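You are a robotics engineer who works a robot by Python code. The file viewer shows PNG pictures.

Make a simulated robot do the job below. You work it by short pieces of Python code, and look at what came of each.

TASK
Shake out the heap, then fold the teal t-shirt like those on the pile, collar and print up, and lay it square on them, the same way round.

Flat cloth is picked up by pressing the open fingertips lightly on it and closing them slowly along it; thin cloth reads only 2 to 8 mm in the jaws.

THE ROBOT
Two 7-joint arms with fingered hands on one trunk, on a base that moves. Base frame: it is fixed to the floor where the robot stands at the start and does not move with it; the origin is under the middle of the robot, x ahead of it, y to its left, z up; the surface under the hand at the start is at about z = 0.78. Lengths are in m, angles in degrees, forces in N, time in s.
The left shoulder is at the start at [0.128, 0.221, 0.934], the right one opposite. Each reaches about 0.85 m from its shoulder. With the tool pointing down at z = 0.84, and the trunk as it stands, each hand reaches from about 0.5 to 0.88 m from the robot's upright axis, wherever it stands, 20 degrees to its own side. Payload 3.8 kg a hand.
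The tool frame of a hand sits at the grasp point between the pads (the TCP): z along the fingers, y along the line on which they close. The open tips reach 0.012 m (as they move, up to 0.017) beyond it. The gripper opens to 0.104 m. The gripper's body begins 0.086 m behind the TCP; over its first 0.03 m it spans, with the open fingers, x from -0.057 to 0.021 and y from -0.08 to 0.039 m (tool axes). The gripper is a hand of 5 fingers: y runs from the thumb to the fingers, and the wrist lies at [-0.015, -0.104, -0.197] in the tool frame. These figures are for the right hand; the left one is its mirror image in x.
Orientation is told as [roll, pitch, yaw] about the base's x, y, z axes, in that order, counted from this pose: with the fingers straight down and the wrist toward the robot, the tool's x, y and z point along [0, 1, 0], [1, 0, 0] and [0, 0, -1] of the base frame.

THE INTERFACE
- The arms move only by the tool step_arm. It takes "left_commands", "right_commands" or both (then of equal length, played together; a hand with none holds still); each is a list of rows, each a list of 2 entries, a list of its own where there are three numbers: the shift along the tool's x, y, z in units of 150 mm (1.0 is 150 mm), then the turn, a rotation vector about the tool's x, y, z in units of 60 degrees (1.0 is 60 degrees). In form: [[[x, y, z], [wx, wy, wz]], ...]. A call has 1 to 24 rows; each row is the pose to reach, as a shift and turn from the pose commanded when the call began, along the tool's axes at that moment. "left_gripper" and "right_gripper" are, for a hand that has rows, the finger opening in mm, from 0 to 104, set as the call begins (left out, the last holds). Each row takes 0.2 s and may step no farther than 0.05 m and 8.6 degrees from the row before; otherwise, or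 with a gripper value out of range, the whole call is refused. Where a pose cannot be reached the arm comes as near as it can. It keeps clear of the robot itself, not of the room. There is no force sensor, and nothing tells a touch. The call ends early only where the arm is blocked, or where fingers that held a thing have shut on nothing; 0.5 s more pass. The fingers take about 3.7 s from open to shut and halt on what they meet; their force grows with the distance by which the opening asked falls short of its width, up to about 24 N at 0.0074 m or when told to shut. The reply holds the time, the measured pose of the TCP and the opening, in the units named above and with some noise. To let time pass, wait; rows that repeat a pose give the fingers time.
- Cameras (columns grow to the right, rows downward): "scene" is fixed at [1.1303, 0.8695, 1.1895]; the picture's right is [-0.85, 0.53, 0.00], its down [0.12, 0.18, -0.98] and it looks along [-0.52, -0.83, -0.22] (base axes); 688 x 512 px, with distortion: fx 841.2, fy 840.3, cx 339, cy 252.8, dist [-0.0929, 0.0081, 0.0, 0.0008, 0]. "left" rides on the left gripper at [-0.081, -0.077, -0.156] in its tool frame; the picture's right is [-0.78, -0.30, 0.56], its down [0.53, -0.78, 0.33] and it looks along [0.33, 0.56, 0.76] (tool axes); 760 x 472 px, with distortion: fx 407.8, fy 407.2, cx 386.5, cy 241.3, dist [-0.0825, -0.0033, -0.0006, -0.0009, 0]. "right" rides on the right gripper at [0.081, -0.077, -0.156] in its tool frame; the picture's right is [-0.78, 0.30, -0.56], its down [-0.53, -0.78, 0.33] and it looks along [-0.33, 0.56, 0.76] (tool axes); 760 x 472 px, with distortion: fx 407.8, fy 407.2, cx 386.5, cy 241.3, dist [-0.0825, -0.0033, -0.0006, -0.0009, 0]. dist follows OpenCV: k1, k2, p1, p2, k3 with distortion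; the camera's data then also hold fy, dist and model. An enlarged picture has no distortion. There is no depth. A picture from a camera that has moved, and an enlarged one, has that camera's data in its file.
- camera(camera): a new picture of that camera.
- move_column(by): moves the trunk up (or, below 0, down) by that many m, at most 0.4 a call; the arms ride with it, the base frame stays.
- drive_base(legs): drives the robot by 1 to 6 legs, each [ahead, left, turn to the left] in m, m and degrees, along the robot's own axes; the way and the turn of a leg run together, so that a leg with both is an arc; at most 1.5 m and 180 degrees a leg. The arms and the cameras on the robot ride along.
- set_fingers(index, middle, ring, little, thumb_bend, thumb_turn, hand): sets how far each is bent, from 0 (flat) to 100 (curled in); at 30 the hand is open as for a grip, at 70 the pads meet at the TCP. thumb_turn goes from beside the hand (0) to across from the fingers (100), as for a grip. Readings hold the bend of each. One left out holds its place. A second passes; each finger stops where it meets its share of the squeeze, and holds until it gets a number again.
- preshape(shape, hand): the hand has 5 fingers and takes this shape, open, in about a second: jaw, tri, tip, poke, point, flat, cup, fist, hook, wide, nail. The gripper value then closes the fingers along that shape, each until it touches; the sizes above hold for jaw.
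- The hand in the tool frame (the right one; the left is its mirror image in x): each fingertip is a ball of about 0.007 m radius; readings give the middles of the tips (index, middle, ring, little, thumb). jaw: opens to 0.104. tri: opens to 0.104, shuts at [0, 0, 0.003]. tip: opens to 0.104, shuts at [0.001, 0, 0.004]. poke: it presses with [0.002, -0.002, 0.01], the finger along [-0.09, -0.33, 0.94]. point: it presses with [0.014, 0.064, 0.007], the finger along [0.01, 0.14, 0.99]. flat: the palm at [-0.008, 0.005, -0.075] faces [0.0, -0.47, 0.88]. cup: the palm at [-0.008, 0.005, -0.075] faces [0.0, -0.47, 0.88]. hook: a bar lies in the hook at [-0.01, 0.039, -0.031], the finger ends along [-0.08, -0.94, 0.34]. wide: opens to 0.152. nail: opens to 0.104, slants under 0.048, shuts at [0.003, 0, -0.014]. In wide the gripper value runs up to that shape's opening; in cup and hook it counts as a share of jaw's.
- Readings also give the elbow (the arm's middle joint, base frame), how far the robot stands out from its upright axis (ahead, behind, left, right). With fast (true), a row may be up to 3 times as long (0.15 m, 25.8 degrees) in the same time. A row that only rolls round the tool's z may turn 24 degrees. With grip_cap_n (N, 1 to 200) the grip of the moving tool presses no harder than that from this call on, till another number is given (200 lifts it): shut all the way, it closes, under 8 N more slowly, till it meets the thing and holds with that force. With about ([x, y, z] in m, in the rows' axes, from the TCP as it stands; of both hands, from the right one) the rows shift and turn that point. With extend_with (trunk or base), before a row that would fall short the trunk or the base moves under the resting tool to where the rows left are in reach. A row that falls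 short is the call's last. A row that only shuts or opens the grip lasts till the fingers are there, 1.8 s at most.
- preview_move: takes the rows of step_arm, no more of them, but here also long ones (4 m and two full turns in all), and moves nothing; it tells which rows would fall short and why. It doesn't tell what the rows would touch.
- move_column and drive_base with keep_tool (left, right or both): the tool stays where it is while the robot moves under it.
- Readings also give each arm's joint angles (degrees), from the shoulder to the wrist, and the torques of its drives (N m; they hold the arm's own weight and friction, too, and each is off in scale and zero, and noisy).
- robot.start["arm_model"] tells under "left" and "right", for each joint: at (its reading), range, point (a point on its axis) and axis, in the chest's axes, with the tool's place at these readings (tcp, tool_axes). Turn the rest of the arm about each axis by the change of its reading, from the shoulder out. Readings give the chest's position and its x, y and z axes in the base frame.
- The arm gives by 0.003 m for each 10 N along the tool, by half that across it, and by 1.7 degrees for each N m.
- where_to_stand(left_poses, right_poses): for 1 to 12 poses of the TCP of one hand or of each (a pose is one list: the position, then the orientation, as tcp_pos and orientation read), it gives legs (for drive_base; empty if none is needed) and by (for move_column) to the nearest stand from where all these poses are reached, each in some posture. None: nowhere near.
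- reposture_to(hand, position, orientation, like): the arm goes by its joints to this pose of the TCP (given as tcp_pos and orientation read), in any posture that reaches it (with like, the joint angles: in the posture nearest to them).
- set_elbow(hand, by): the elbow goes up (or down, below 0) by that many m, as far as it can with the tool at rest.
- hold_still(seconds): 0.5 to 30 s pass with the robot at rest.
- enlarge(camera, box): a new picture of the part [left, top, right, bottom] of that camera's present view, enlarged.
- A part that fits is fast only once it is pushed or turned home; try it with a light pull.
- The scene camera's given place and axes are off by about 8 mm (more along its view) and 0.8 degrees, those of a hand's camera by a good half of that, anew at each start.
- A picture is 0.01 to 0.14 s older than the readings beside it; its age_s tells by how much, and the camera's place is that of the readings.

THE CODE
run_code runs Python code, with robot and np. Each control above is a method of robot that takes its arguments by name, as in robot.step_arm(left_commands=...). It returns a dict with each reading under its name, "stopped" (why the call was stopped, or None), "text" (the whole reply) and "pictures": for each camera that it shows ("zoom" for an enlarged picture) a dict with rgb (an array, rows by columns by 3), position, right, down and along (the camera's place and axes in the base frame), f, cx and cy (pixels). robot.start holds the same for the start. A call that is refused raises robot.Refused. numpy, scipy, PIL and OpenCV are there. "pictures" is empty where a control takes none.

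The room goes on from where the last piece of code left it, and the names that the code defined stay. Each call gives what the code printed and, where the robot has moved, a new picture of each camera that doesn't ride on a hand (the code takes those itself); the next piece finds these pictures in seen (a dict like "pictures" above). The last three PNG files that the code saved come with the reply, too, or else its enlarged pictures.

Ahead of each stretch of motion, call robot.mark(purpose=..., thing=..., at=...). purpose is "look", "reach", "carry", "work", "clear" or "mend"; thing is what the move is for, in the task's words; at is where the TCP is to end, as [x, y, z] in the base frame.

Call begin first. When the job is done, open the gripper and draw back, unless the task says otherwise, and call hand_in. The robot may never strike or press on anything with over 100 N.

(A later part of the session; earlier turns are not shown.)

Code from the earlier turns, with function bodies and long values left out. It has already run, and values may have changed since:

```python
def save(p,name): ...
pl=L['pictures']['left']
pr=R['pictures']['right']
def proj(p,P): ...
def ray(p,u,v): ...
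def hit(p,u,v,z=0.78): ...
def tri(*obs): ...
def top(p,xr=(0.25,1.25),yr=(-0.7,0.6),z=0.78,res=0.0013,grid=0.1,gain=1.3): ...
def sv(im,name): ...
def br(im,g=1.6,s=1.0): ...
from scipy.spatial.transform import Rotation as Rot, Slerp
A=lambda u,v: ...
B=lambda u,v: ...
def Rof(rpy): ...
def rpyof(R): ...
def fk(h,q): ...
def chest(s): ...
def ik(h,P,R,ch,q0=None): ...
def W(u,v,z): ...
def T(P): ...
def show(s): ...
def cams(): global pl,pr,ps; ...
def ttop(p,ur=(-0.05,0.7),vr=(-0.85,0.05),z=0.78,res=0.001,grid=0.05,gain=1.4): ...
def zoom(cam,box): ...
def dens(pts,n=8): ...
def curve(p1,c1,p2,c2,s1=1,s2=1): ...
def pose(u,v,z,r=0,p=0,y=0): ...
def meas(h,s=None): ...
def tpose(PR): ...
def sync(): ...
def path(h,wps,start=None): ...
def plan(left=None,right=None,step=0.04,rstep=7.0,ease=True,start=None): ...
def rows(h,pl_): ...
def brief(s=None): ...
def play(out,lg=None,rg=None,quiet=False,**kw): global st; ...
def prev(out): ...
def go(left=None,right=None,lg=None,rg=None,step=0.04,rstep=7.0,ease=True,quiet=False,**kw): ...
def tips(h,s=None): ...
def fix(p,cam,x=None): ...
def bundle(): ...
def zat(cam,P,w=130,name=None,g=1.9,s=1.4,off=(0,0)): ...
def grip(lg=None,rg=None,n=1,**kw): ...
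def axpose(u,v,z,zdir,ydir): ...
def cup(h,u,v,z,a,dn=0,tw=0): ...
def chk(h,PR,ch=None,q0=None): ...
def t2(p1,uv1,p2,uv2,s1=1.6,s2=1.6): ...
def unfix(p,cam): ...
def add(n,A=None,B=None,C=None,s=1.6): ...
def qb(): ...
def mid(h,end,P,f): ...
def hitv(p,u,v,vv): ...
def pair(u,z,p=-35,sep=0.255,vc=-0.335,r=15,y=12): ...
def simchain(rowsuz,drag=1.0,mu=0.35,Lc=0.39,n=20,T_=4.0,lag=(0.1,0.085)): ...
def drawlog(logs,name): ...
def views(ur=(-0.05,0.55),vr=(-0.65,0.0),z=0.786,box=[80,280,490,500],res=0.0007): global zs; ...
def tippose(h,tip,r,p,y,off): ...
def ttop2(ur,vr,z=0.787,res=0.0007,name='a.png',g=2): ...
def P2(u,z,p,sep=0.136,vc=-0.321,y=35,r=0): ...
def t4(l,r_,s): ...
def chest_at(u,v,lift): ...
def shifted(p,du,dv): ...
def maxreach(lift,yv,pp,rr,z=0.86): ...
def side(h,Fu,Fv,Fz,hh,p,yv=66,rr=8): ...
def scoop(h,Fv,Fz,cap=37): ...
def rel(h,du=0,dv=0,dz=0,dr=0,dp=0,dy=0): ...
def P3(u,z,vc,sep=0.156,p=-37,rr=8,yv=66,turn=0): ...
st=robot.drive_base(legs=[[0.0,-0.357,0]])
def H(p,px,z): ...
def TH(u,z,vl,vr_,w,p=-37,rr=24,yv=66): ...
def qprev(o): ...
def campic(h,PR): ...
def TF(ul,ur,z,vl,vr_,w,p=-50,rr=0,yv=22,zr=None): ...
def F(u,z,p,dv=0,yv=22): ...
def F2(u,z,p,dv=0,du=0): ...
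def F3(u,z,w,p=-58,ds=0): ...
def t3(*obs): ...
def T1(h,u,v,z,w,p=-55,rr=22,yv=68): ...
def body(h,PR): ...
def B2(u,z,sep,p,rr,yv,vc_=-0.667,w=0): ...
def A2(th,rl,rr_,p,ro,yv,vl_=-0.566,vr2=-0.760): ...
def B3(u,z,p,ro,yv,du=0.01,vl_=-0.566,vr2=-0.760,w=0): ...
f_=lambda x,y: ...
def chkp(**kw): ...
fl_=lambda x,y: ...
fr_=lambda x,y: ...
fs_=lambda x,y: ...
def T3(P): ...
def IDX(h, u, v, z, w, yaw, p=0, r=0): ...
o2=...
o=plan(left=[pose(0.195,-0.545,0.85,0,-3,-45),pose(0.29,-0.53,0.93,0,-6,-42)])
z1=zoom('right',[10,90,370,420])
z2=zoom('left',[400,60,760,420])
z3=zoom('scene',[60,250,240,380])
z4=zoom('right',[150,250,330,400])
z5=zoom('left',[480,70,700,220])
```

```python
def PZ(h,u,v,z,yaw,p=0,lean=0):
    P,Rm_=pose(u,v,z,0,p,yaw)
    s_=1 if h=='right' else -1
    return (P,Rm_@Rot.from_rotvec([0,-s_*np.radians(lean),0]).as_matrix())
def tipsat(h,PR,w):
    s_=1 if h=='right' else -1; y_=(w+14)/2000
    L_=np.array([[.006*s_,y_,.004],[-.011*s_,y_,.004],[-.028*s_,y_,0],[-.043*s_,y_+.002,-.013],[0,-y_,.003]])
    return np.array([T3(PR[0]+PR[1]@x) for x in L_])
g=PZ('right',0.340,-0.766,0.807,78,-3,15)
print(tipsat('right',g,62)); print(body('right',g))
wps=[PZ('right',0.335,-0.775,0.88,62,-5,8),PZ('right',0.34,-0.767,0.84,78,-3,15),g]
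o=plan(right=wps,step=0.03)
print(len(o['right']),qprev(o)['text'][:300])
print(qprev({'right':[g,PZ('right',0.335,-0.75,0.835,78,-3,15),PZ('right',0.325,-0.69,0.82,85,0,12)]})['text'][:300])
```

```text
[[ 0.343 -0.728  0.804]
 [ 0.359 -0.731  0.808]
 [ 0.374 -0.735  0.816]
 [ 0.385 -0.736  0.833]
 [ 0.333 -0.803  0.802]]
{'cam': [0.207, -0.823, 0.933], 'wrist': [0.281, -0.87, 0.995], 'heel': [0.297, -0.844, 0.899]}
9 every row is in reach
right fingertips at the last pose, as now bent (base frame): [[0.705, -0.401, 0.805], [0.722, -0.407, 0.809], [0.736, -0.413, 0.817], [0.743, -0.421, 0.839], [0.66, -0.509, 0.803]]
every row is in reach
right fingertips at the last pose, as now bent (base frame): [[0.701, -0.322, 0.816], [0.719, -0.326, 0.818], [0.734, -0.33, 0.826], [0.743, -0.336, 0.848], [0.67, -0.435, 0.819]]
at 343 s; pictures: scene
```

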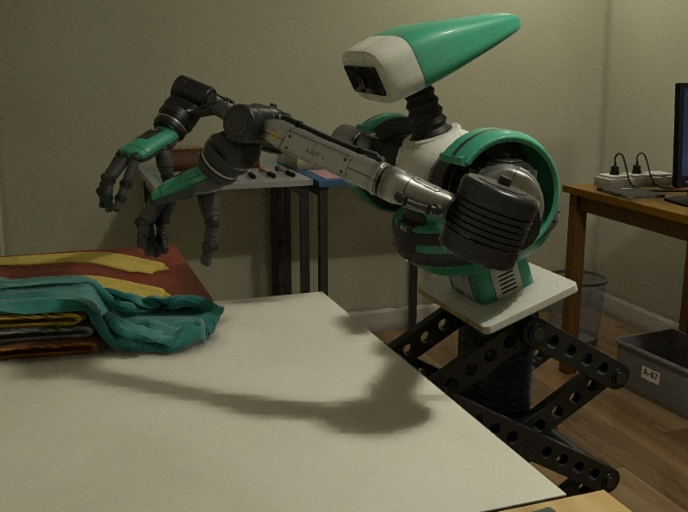

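```python
g=PZ('right',0.339,-0.763,0.806,78,-2,15)
robot.mark(purpose='mend',thing='teal t-shirt right sleeve',at=list(g[0]))
wps=[PZ('right',0.335,-0.772,0.88,62,-5,8),PZ('right',0.339,-0.764,0.84,78,-2,15),g]
o=plan(right=wps,step=0.03)
play(o,rg=74)
cams(); z2=zoom('left',[480,20,740,220]); sv(br(pr['rgb']),'r.png'); sv(br(z2['rgb']),'l.png'); z3=zoom('scene',[60,250,240,380]); sv(br(z3['rgb']),'s.png')
```

```text
t 345.0 stopped None trunk [-0.099, 0.357] base [0.1009, -0.2348, -13.6]
  left [  0.291  -0.529   0.93    0.2    -5.9   -42.2  ] w 0.0596 q [110, 63, -72, 110, 92, -65, 7] elb [-0.02 -0.22  1.01]
  right [  0.34   -0.762   0.806 -15.2    -2.1    78.   ] w 0.0729 q [106, 45, -86, 96, 96, -51, -35] elb [ 0.05 -1.1   0.99]
at 345 s; pictures: scene, r.png, l.png, s.png
```

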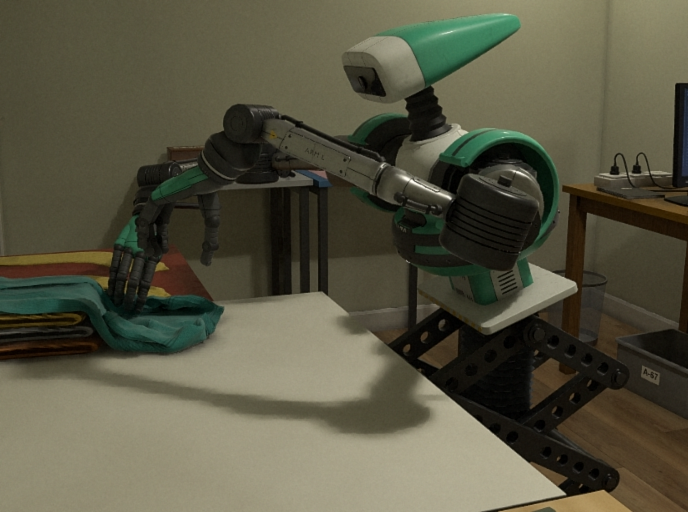

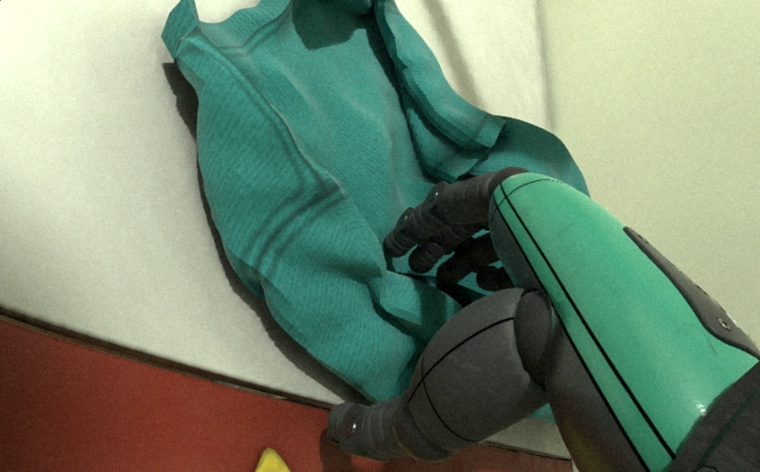

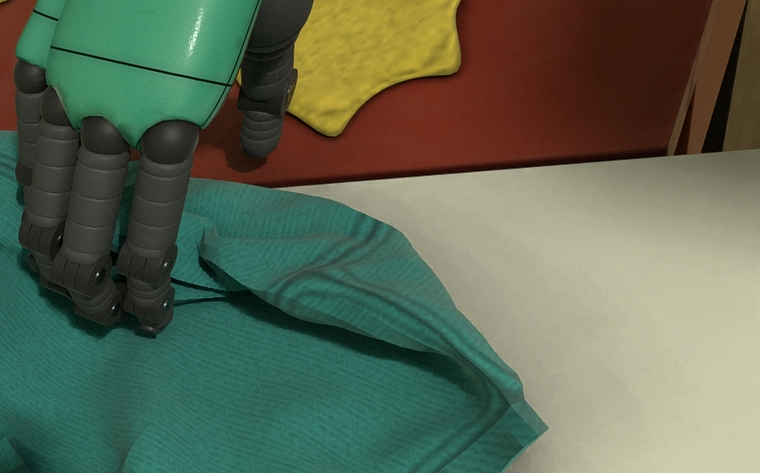

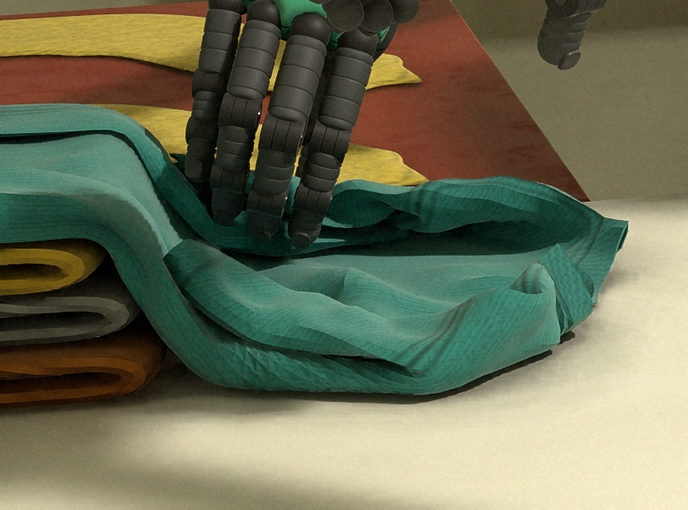

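```python
o={'right':[PZ('right',0.339,-0.763,0.806-0.004*min(1,i/2),78,-2,15) for i in range(1,15)]}
play(o,rg=0)
cams(); z2=zoom('left',[480,20,740,220]); sv(br(pr['rgb']),'r.png'); sv(br(z2['rgb']),'l.png'); print(st['right_fingertips'])
```

```text
t 348.2 stopped None trunk [-0.099, 0.357] base [0.1009, -0.2348, -13.6]
  left [  0.291  -0.529   0.929   0.2    -5.9   -42.2  ] w 0.0596 q [110, 63, -72, 110, 92, -65, 7] elb [-0.02 -0.22  1.01]
  right [  0.34   -0.763   0.802 -15.2    -2.1    77.9  ] w 0.0 q [106, 45, -87, 96, 96, -50, -35] elb [ 0.05 -1.1   0.99]
[[0.0075, 0.0035, 0.0043], [-0.011, 0.0053, 0.0054], [-0.0271, 0.0, 0.0009], [-0.0429, 0.0019, -0.0122], [0.0001, -0.015, 0.0039]]
at 349 s; pictures: scene, r.png, l.png
```

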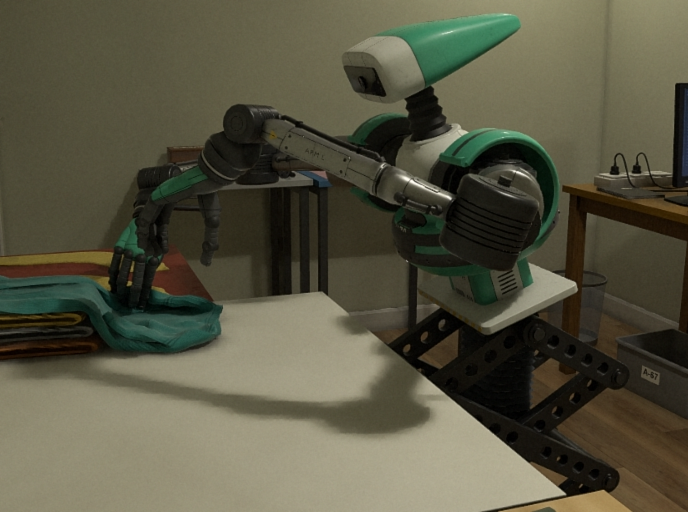

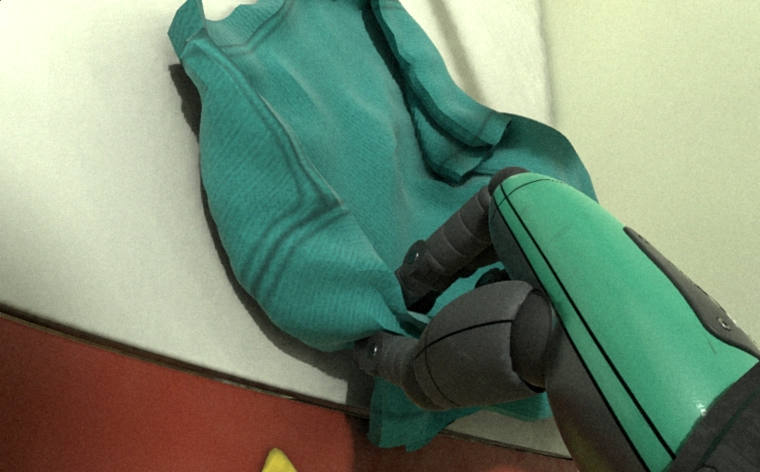

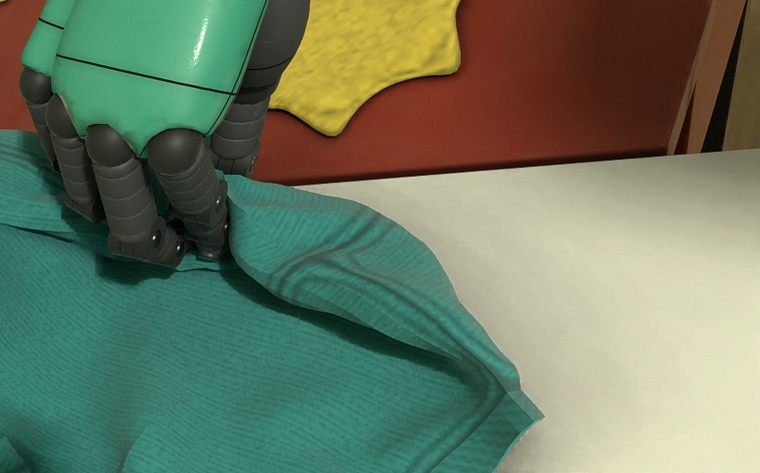

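```python
robot.mark(purpose='mend',thing='teal t-shirt right sleeve',at=list(W(0.328,-0.70,0.835)))
o=plan(right=[PZ('right',0.337,-0.755,0.83,78,-2,15),PZ('right',0.33,-0.705,0.838,84,0,13)],step=0.018)
play(o)
cams(); z2=zoom('left',[400,20,760,330]); sv(br(pr['rgb']),'r.png'); sv(br(z2['rgb']),'l.png'); print(st['right_fingertips']); z3=zoom('scene',[60,230,240,380]); sv(br(z3['rgb']),'s.png')
```

```text
t 350.3 stopped None trunk [-0.099, 0.357] base [0.1009, -0.2349, -13.6]
  left [  0.291  -0.529   0.93    0.2    -5.9   -42.2  ] w 0.0596 q [110, 63, -72, 110, 92, -65, 7] elb [-0.02 -0.22  1.01]
  right [  0.329  -0.704   0.838 -13.     -0.1    84.   ] w 0.0 q [109, 35, -85, 90, 100, -57, -36] elb [ 0.08 -1.06  1.  ]
[[0.0059, 0.003, 0.0038], [-0.0079, 0.0048, 0.0059], [-0.0271, 0.0, 0.0009], [-0.0429, 0.0019, -0.0122], [0.0007, -0.0123, 0.0034]]
at 350 s; pictures: scene, r.png, l.png, s.png
```

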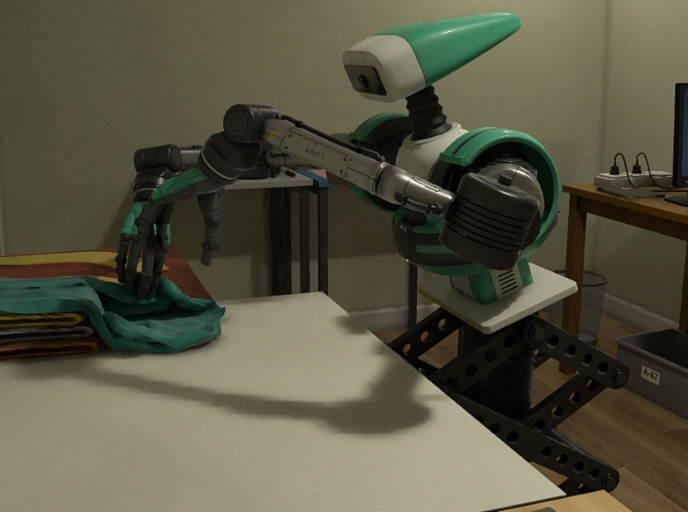

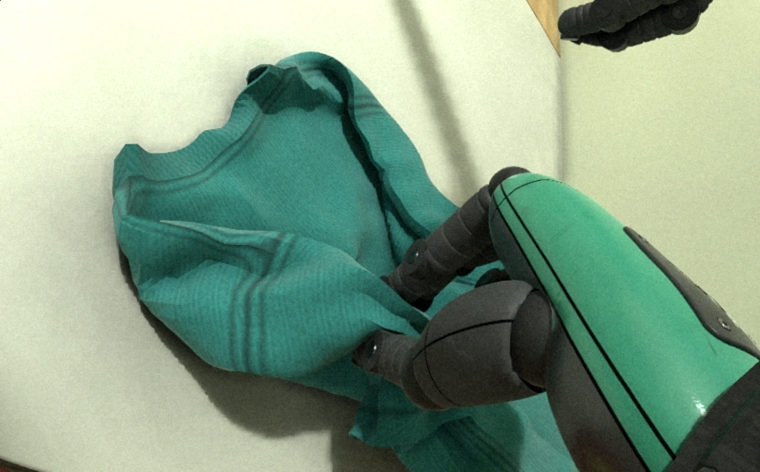

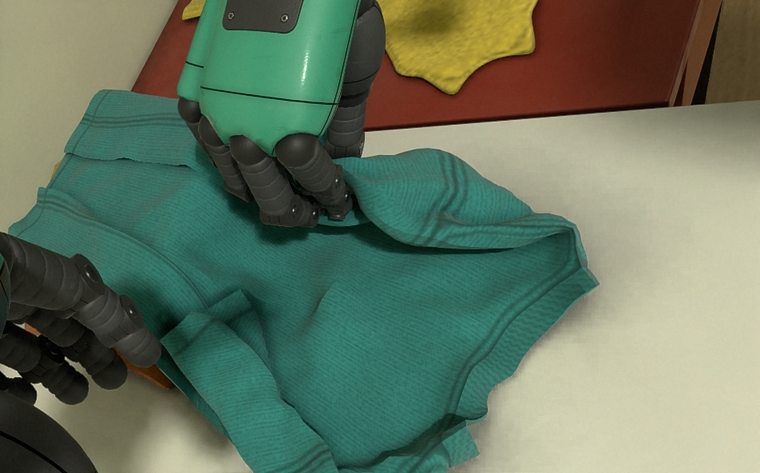

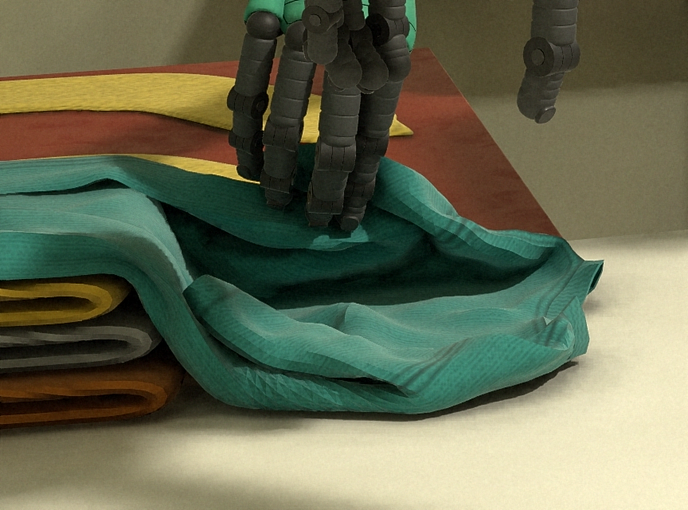

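```python
for nm,xy,zz_ in [('collar R',(115,160),0.79),('sh fold',(138,297),0.795),('arm out',(228,370),0.83),('body under',(340,392),0.795),('body far',(410,455),0.81),('cuff',(352,435),0.82),('tip',(280,235),0.815)]:
    print(nm,T3(hit(pr,*xy,zz_)))
print(t3((pr,(228,370)),(z2,(445,150))), t3((pr,(280,235)),(z2,(420,245))))
z4=zoom('right',[100,200,560,472]); sv(br(z4['rgb']),'r.png')
```

```text
collar R [ 0.207 -0.686  0.79 ]
sh fold [ 0.241 -0.733  0.795]
arm out [ 0.272 -0.75   0.83 ]
body under [ 0.352 -0.735  0.795]
body far [ 0.399 -0.756  0.81 ]
cuff [ 0.345 -0.756  0.82 ]
tip [ 0.277 -0.686  0.815]
(array([ 0.284, -0.747,  0.805]), array([0.001, 0.001])) (array([ 0.279, -0.683,  0.809]), array([0.001, 0.001]))
at 350 s; pictures: r.png
```

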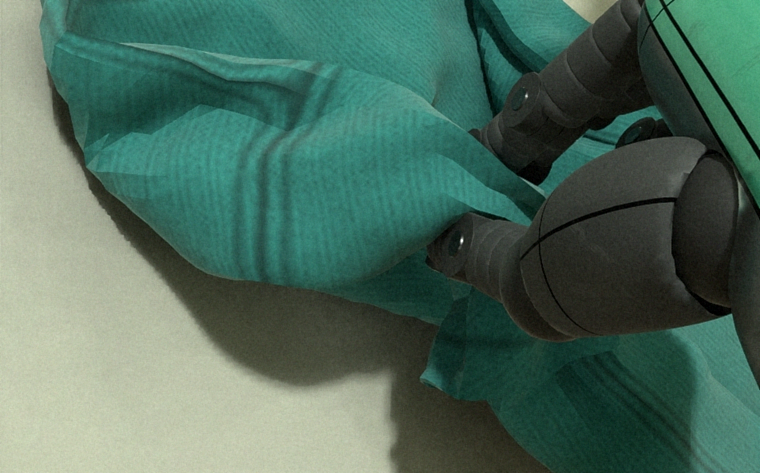

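```python
e=PZ('right',0.325,-0.668,0.811,98,0,12)
o=plan(right=[PZ('right',0.327,-0.682,0.828,92,0,12),e],step=0.015)
r=qprev(o); print(r['text'][:200])
if r['text'].startswith('every row'):
    play(o)
    cams(); z2=zoom('left',[400,20,760,330]); sv(br(pr['rgb']),'r.png'); sv(br(z2['rgb']),'l.png')
    for nm,xy,zz_ in []: pass
    ttop2((0.17,0.47),(-0.83,-0.50),z=0.795,res=0.00065)
```

```text
every row is in reach
right fingertips at the last pose, as now bent (base frame): [[0.69, -0.353, 0.806], [0.704, -0.352, 0.808], [0.721, -0.359, 0.816], [0.733, -0.358, 0.831], [0.693, -0.368, 0.807
t 351.6 stopped None trunk [-0.099, 0.357] base [0.1009, -0.2348, -13.6]
  left [  0.291  -0.529   0.929   0.2    -5.9   -42.2  ] w 0.0596 q [110, 63, -72, 110, 92, -65, 7] elb [-0.02 -0.22  1.01]
  right [  0.325  -0.668   0.81  -11.8     0.1    98.1  ] w 0.0 q [104, 27, -82, 80, 106, -62, -54] elb [ 0.09 -1.02  0.98]
at 352 s; pictures: scene, r.png, l.png, a.png
```

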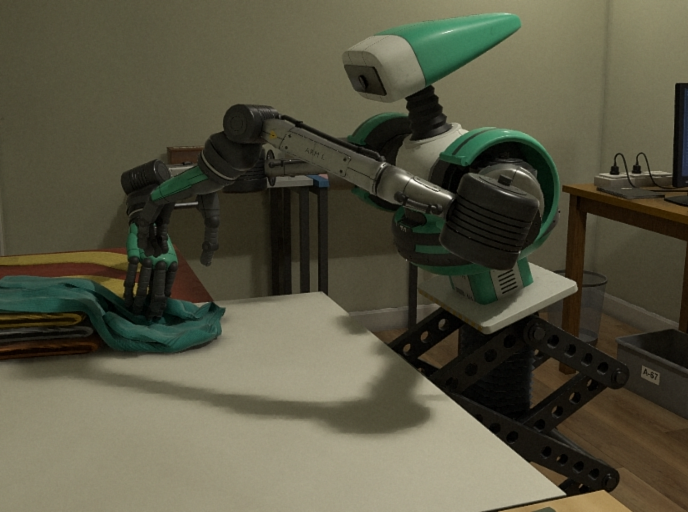

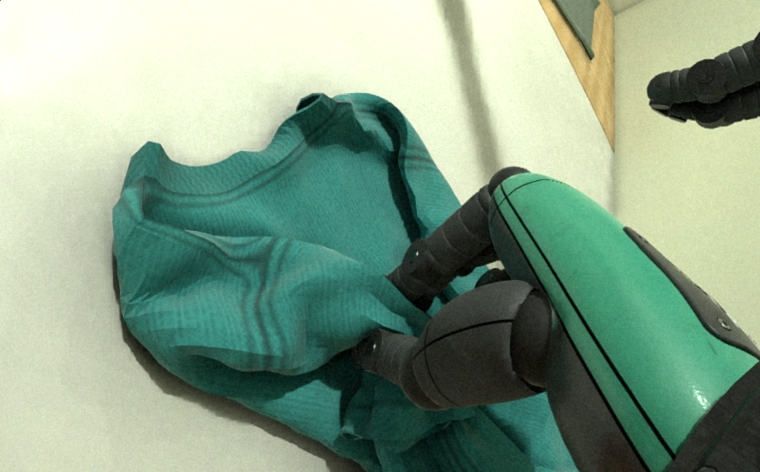

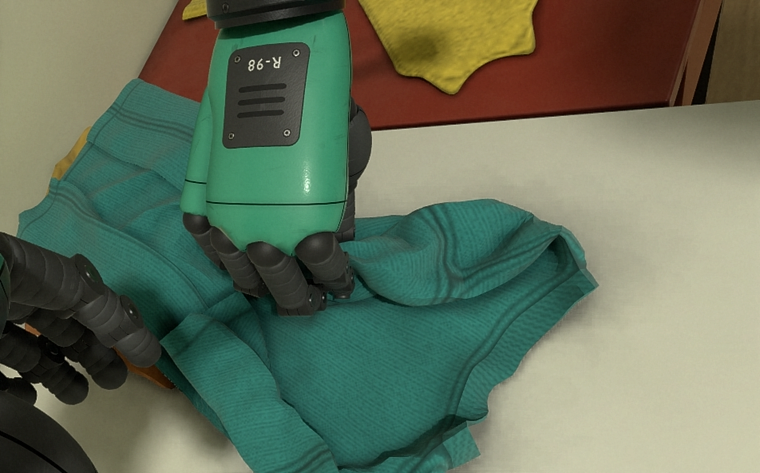

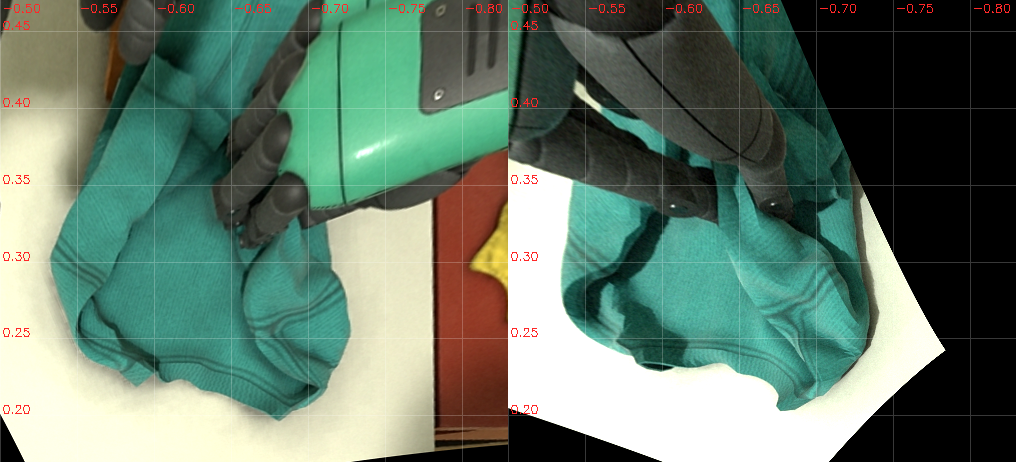

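```python
robot.mark(purpose='clear',thing='teal t-shirt right sleeve',at=list(W(0.38,-0.80,0.98)))
o={'right':[PZ('right',0.325,-0.668+0.0015*i,0.811+0.001*i,98,0,12) for i in range(1,5)]}
play(o,rg=24,quiet=True); print(st['right_fingertips'],st['right_width'])
o=plan(right=[PZ('right',0.325,-0.662,0.85,96,0,12),PZ('right',0.335,-0.70,0.92,70,-4,6),pose(0.38,-0.80,0.98,0,-8,32)],step=0.035)
print(qprev(o)['text'][:40])
play(o)
cams(); sv(br(pr['rgb']),'r.png'); sv(br(pl['rgb']),'l.png')
ttop2((0.17,0.66),(-0.83,-0.50),z=0.80,res=0.00075)
```

```text
[[0.0062, 0.0199, 0.0037], [-0.0117, 0.0193, 0.0028], [-0.0267, 0.0201, 0.0002], [-0.0429, 0.0207, -0.0118], [0.0002, -0.0199, 0.0029]] 0.0267
every row is in reach
right fingertips a
t 355.4 stopped None trunk [-0.099, 0.357] base [0.1009, -0.2348, -13.6]
  left [  0.29   -0.529   0.93    0.2    -5.9   -42.2  ] w 0.0596 q [110, 63, -72, 110, 92, -65, 7] elb [-0.02 -0.22  1.01]
  right [ 0.38 -0.8   0.98  0.2  -8.1  32.  ] w 0.0262 q [126, 44, -87, 89, 91, -62, 16] elb [ 0.04 -1.09  1.07]
at 355 s; pictures: scene, r.png, l.png, a.png
```

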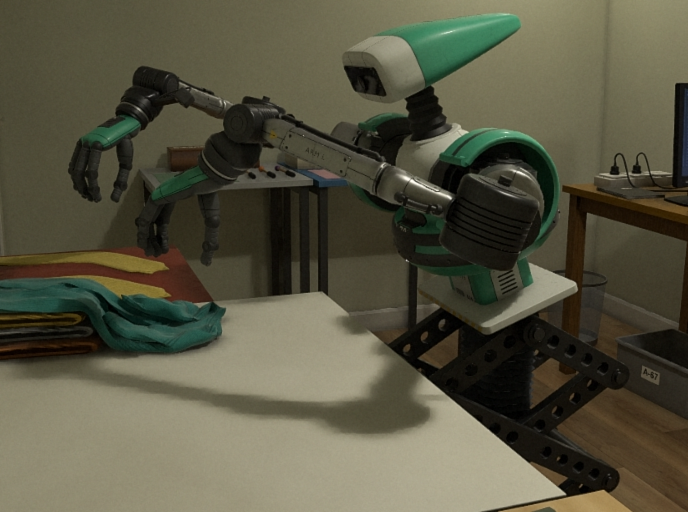

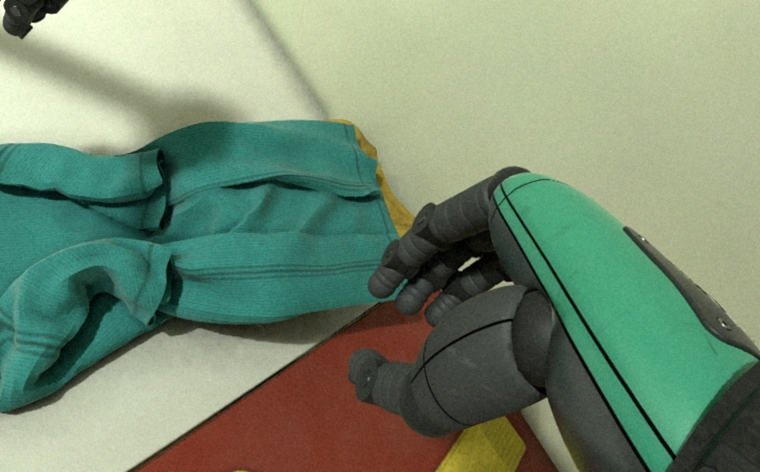

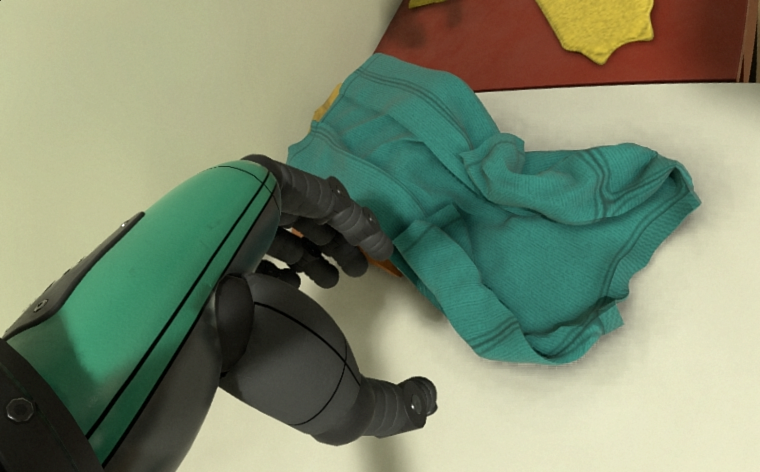

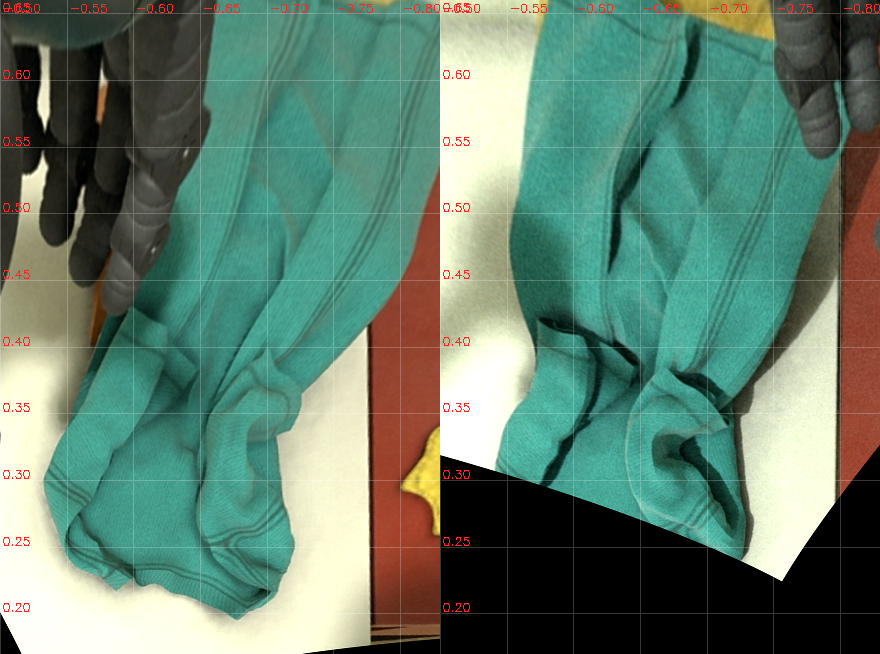

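```python
ttop2((0.36,0.66),(-0.83,-0.50),z=0.848,res=0.00065)
z2=zoom('left',[380,200,660,400]); sv(br(z2['rgb']),'l.png')
z3=zoom('scene',[60,250,240,380]); sv(br(z3['rgb']),'s.png')
a=T1('right',0.312,-0.618,0.801,44,-20,12,78); b=T1('right',0.310,-0.572,0.802,44,-20,12,78); c=T1('right',0.31,-0.572,0.802,0,-20,12,78); d=T1('right',0.293,-0.628,0.806,0,-20,12,78)
print(tipsat('right',a,44)); print(tipsat('right',b,44)); print(body('right',a))
print(qprev({'right':[a,b,c,d]})['text'][:200])
print([ (j['range']) for j in robot.start['arm_model']['right']['joints']] if 'joints' in robot.start['arm_model']['right'] else robot.start['arm_model']['right'].keys())
```

```text
[[ 0.318 -0.561  0.819]
 [ 0.334 -0.566  0.823]
 [ 0.349 -0.572  0.83 ]
 [ 0.36  -0.578  0.845]
 [ 0.312 -0.617  0.802]]
[[ 0.316 -0.515  0.82 ]
 [ 0.332 -0.52   0.824]
 [ 0.347 -0.526  0.831]
 [ 0.358 -0.532  0.846]
 [ 0.31  -0.571  0.803]]
{'cam': [0.183, -0.684, 0.915], 'wrist': [0.257, -0.746, 0.963], 'heel': [0.274, -0.693, 0.879]}
every row is in reach
right fingertips at the last pose, as now bent (base frame): [[0.679, -0.284, 0.813], [0.694, -0.292, 0.817], [0.706, -0.3, 0.824], [0.716, -0.309, 0.838], [0.668, -0.321, 0.802]
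dict_keys(['at', 'range', 'point', 'axis', 'slides', 'tcp', 'tool_axes'])
at 355 s; pictures: scene, a.png, l.png, s.png
```

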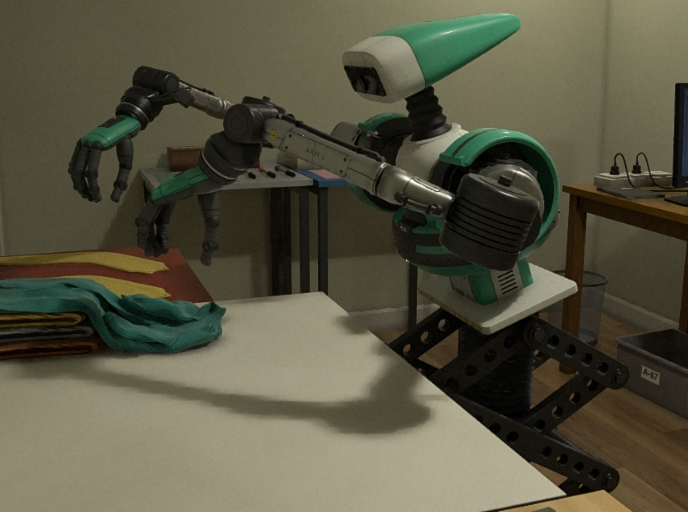

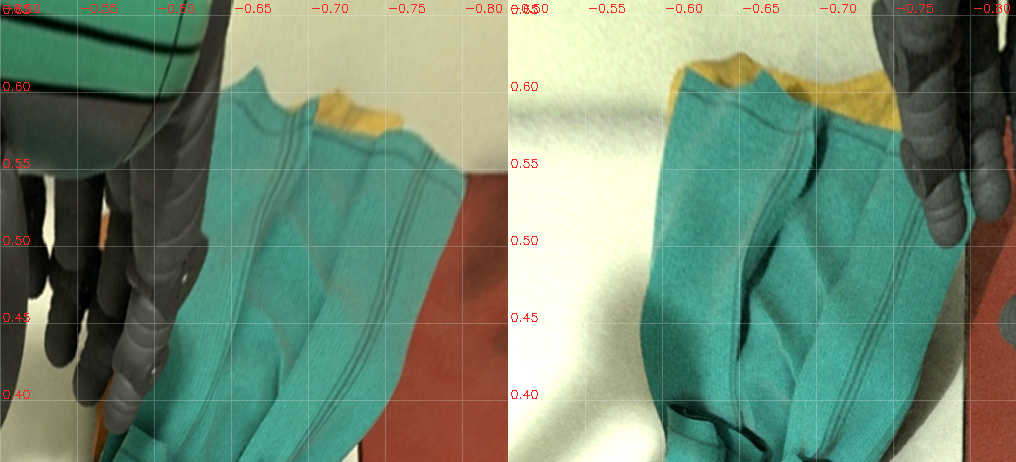

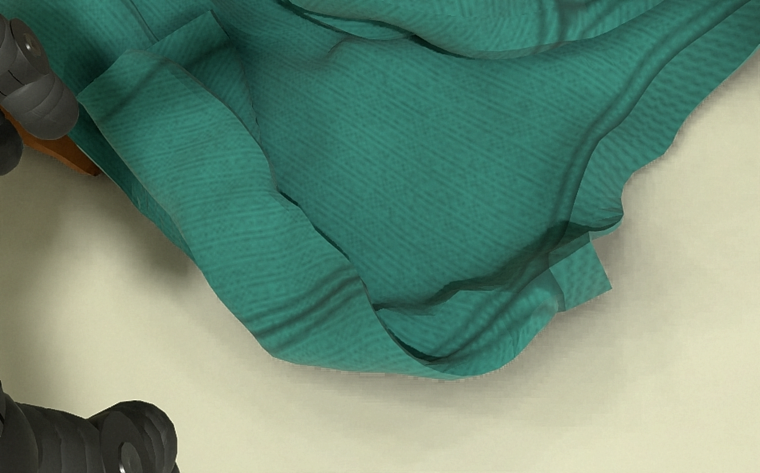

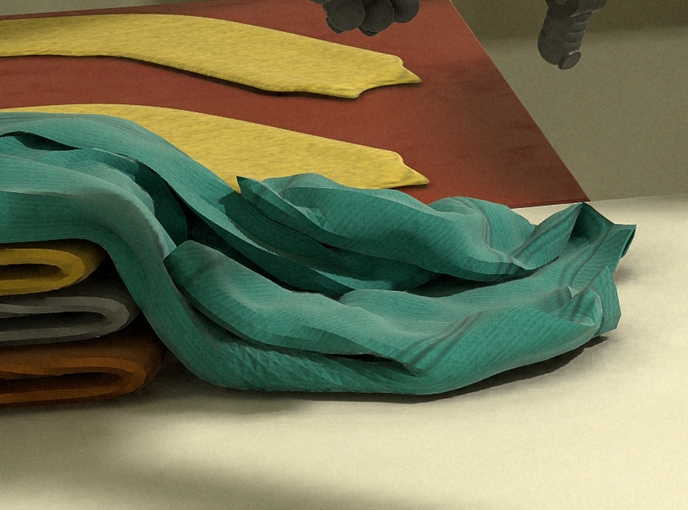

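```python
print(t3((z2,(358,272)),(z3,(487,310))), t3((z2,(278,190)),(z3,(335,297))))
for z in (0.80,0.815): print([T3(hit(z2,*xy,z)) for xy in [(358,272),(278,190),(275,355)]])
a=T1('right',0.312,-0.612,0.797,44,-20,12,80)
robot.mark(purpose='mend',thing='teal t-shirt left sleeve',at=list(a[0]))
lw=[pose(0.34,-0.47,0.94,0,-10,-48),pose(0.42,-0.40,0.94,0,-20,-55)]
o=plan(right=[PZ('right',0.35,-0.72,0.93,55,-12,6),T1('right',0.312,-0.622,0.845,44,-20,12,80),a],left=lw+[lw[-1]],step=0.035)
r=qprev(o); print(r['text'][:100],len(o['right']))
```

```text
(array([ 0.292, -0.567,  0.805]), array([0.005, 0.005])) (array([ 0.34 , -0.588,  0.803]), array([0.015, 0.015]))
[array([ 0.288, -0.566,  0.8  ]), array([ 0.325, -0.583,  0.8  ]), array([ 0.304, -0.532,  0.8  ])]
[array([ 0.282, -0.563,  0.815]), array([ 0.316, -0.58 ,  0.815]), array([ 0.296, -0.531,  0.815])]
every row is in reach
left fingertips at the last pose, as now bent (base frame): [[0.857, -0.154, 0 11
at 355 s; pictures: scene
```

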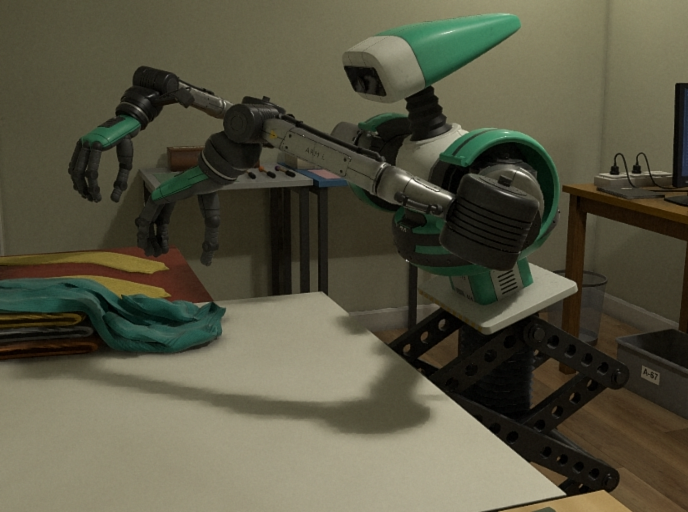

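```python
a=T1('right',0.303,-0.610,0.7965,56,-32,12,80)
print(tipsat('right',a,56),body('right',a))
o=plan(right=[PZ('right',0.35,-0.72,0.94,55,-16,6),T1('right',0.303,-0.618,0.845,56,-32,12,80),a],left=lw+[lw[-1]],step=0.035)
r=qprev(o); print(r['text'][:100],len(o['right']))
if r['text'].startswith('every row'):
    play(o,rg=56)
    cams(); sv(br(pr['rgb']),'r.png'); sv(br(pl['rgb']),'l.png'); z3=zoom('scene',[60,250,240,380]); sv(br(z3['rgb']),'s.png')
```

```text
[[ 0.308 -0.548  0.833]
 [ 0.324 -0.553  0.835]
 [ 0.339 -0.56   0.842]
 [ 0.35  -0.568  0.856]
 [ 0.303 -0.609  0.797]] {'cam': [0.174, -0.697, 0.893], 'wrist': [0.248, -0.765, 0.929], 'heel': [0.266, -0.695, 0.859]}
every row is in reach
left fingertips at the last pose, as now bent (base frame): [[0.857, -0.154, 0 11
t 358.1 stopped None trunk [-0.099, 0.357] base [0.1009, -0.2349, -13.6]
  left [  0.42   -0.399   0.94   -0.1   -20.    -54.8  ] w 0.0596 q [104, 52, -63, 61, 118, -70, -50] elb [ 0.02 -0.25  1.  ]
  right [  0.308  -0.581   0.818 -11.9   -31.8    79.8  ] w 0.0557 q [95, 33, -85, 97, 95, -20, -29] elb [ 0.07 -1.04  0.94]
at 358 s; pictures: scene, r.png, l.png, s.png
```

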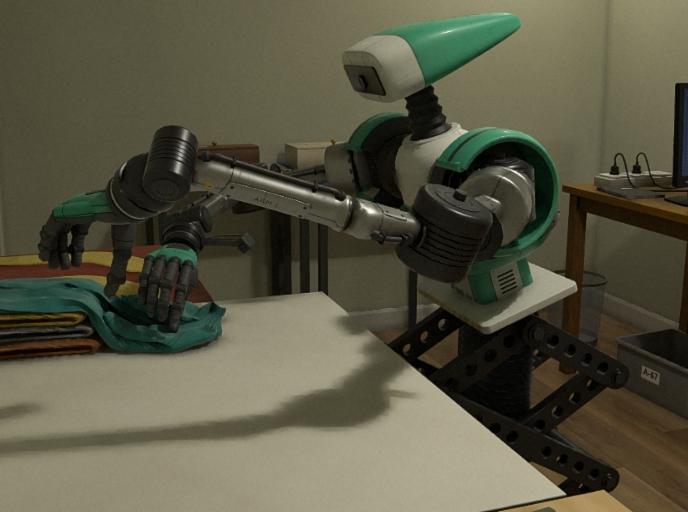

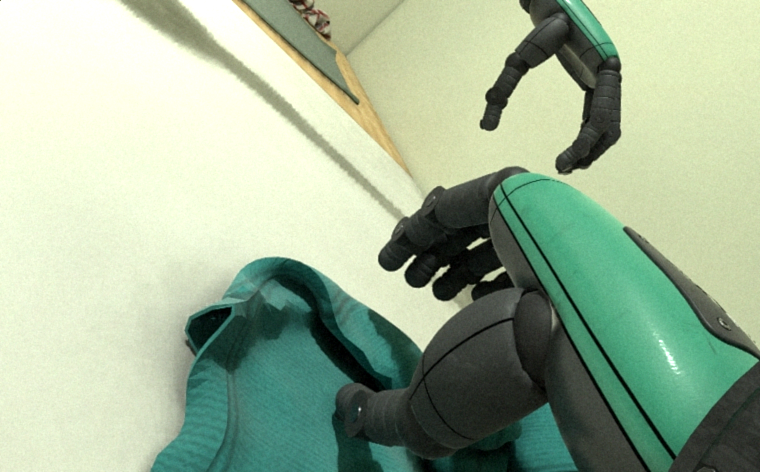

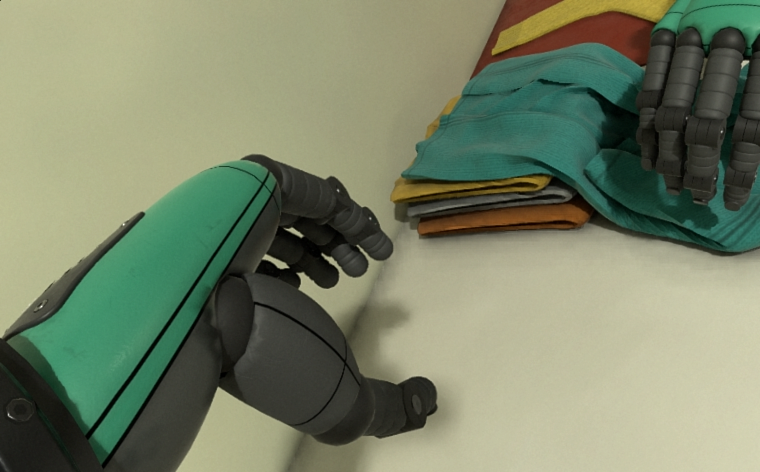

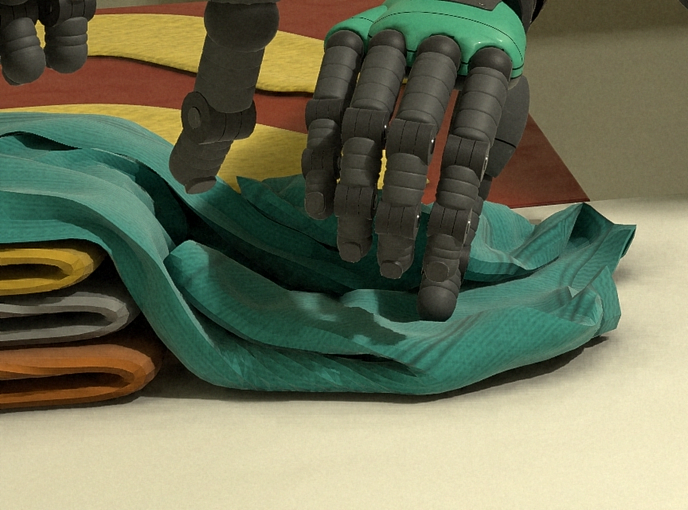

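```python
seq_=[T1('right',0.303,v_,0.7965,56,-32,12,80) for v_ in (-0.60,-0.588,-0.576,-0.567,-0.563)]
play({'right':seq_},quiet=True)
seq_=[T1('right',0.303,-0.563,0.7965+0.0005*i,max(0,56-5.6*i),-32,12,80) for i in range(1,12)]
play({'right':seq_},rg=0)
cams(); sv(br(pr['rgb']),'r.png'); z3=zoom('scene',[60,250,240,380]); sv(br(z3['rgb']),'s.png'); print(st['right_fingertips'])
```

```text
t 362.2 stopped None trunk [-0.099, 0.357] base [0.1009, -0.2348, -13.6]
  left [  0.42   -0.399   0.939  -0.1   -20.    -54.8  ] w 0.0596 q [104, 52, -63, 61, 118, -70, -50] elb [ 0.02 -0.25  1.  ]
  right [  0.304  -0.557   0.808 -12.    -31.8    79.7  ] w 0.0 q [96, 29, -87, 95, 89, -18, -23] elb [ 0.08 -1.03  0.94]
[[0.0058, 0.0033, 0.0037], [-0.0123, 0.0003, 0.0049], [-0.027, 0.0, 0.0011], [-0.0431, 0.0023, -0.0127], [-0.0002, -0.0103, 0.0035]]
at 363 s; pictures: scene, r.png, s.png
```

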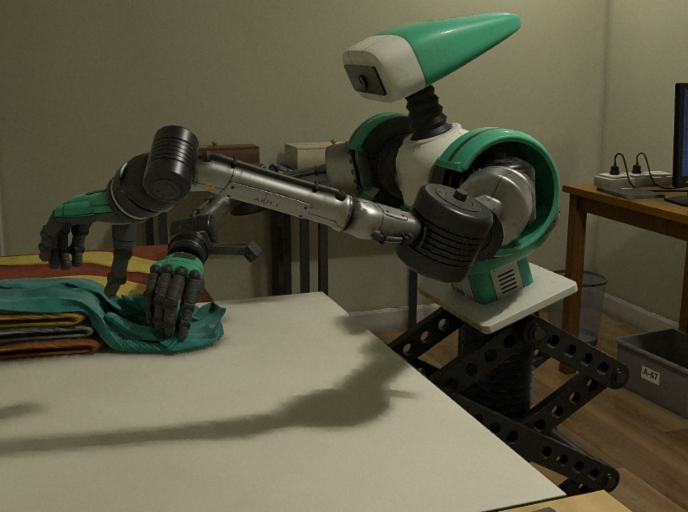

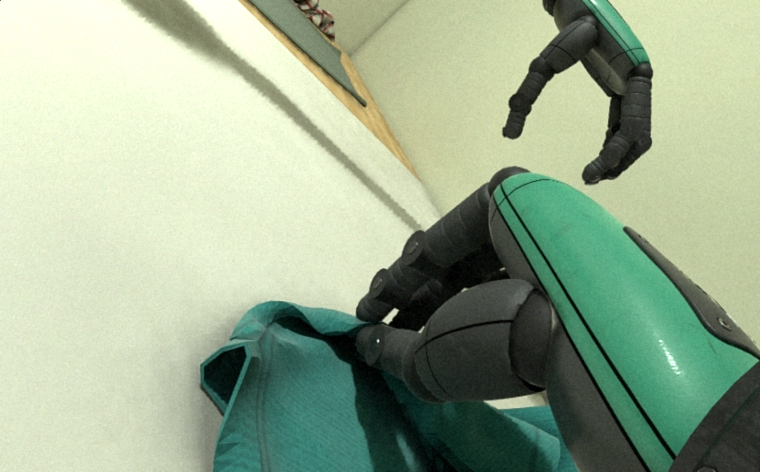

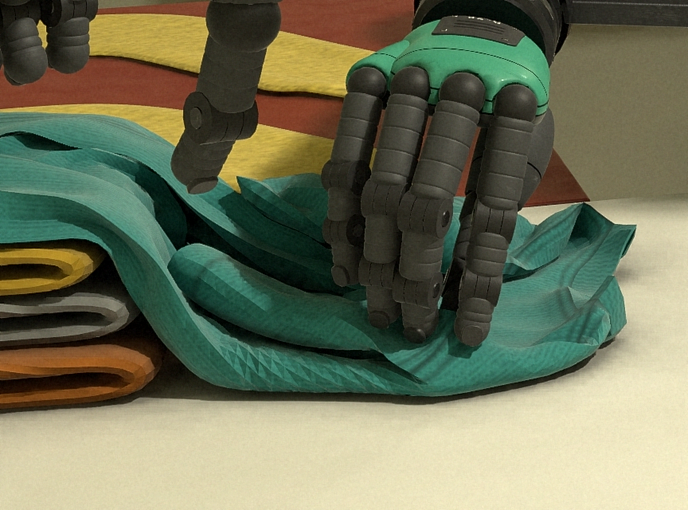

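```python
robot.mark(purpose='mend',thing='teal t-shirt left sleeve',at=list(W(0.292,-0.615,0.81)))
o=plan(right=[T1('right',0.300,-0.575,0.818,0,-32,12,80),T1('right',0.294,-0.605,0.818,0,-32,12,80),T1('right',0.291,-0.622,0.808,0,-32,12,80)],step=0.014)
play(o)
cams(); sv(br(pr['rgb']),'r.png'); z3=zoom('scene',[60,250,240,380]); sv(br(z3['rgb']),'s.png'); print(st['right_fingertips'])
```

```text
t 364.4 stopped None trunk [-0.099, 0.357] base [0.1009, -0.2348, -13.6]
  left [  0.42   -0.399   0.94   -0.1   -20.    -54.8  ] w 0.0596 q [104, 52, -63, 61, 118, -70, -50] elb [ 0.02 -0.25  1.  ]
  right [  0.291  -0.616   0.814 -12.    -31.8    79.8  ] w 0.0 q [94, 40, -84, 103, 97, -20, -32] elb [ 0.05 -1.08  0.94]
[[0.0067, 0.0036, 0.0054], [-0.0126, -0.0003, 0.0041], [-0.028, 0.0002, 0.0015], [-0.0431, 0.0023, -0.0127], [0.0006, -0.0068, 0.0028]]
at 365 s; pictures: scene, r.png, s.png
```

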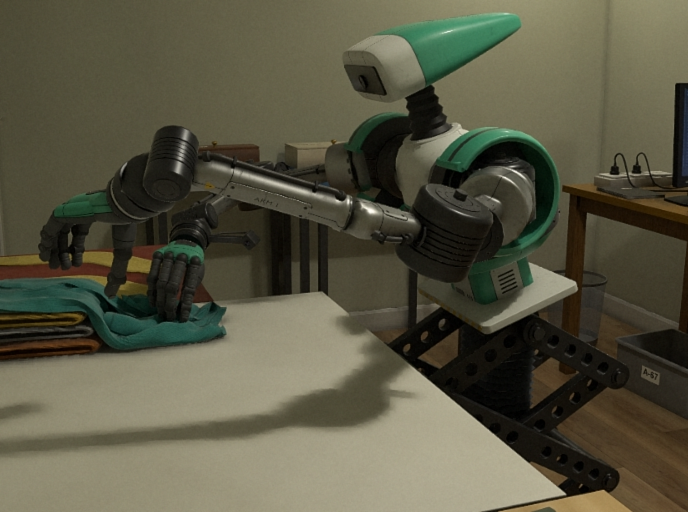

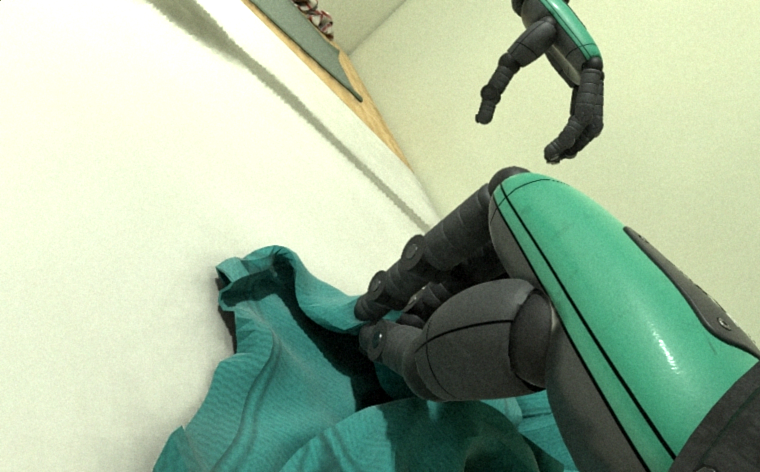

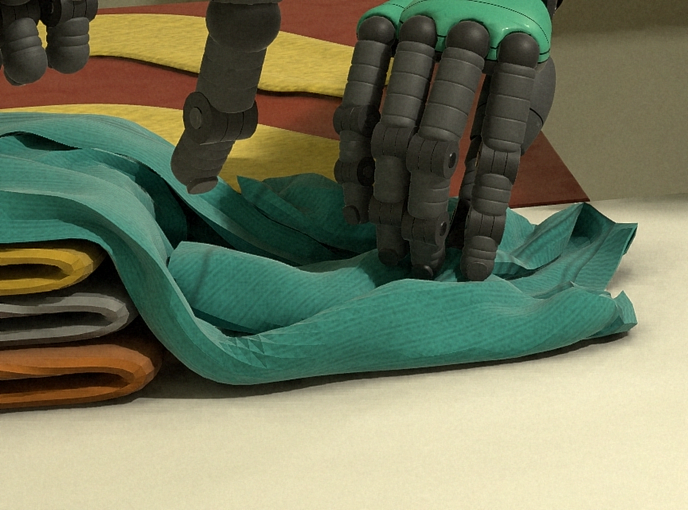

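```python
robot.mark(purpose='clear',thing='teal t-shirt left sleeve',at=list(W(0.34,-0.79,0.98)))
seq_=[T1('right',0.291,-0.622-0.002*i,0.806,min(24,5.6*i),-32,12,80) for i in range(1,5)]
play({'right':seq_},rg=24,quiet=True)
o=plan(right=[T1('right',0.291,-0.648,0.822,24,-30,12,80),T1('right',0.295,-0.67,0.875,24,-22,10,72),pose(0.32,-0.78,0.98,0,-8,32)],
       left=[pose(0.42,-0.41,0.945,0,-19,-53),pose(0.42,-0.44,0.955,0,-15,-46),pose(0.41,-0.52,0.98,0,-10,-32)],step=0.035)
r=qprev(o); print(r['text'][:40])
play(o)
cams(); sv(br(pr['rgb']),'r.png'); sv(br(pl['rgb']),'l.png')
ttop2((0.17,0.66),(-0.83,-0.50),z=0.80,res=0.00075)
```

```text
every row is in reach
left fingertips at
t 369.5 stopped None trunk [-0.099, 0.357] base [0.1009, -0.2348, -13.6]
  left [  0.411  -0.519   0.98    0.2   -10.1   -32.   ] w 0.0596 q [117, 47, -76, 83, 89, -64, 5] elb [ 0.04 -0.27  1.04]
  right [ 0.32 -0.78  0.98  0.   -8.1  32.  ] w 0.0258 q [127, 49, -85, 104, 86, -64, 28] elb [ 0.02 -1.11  1.07]
at 369 s; pictures: scene, r.png, l.png, a.png
```

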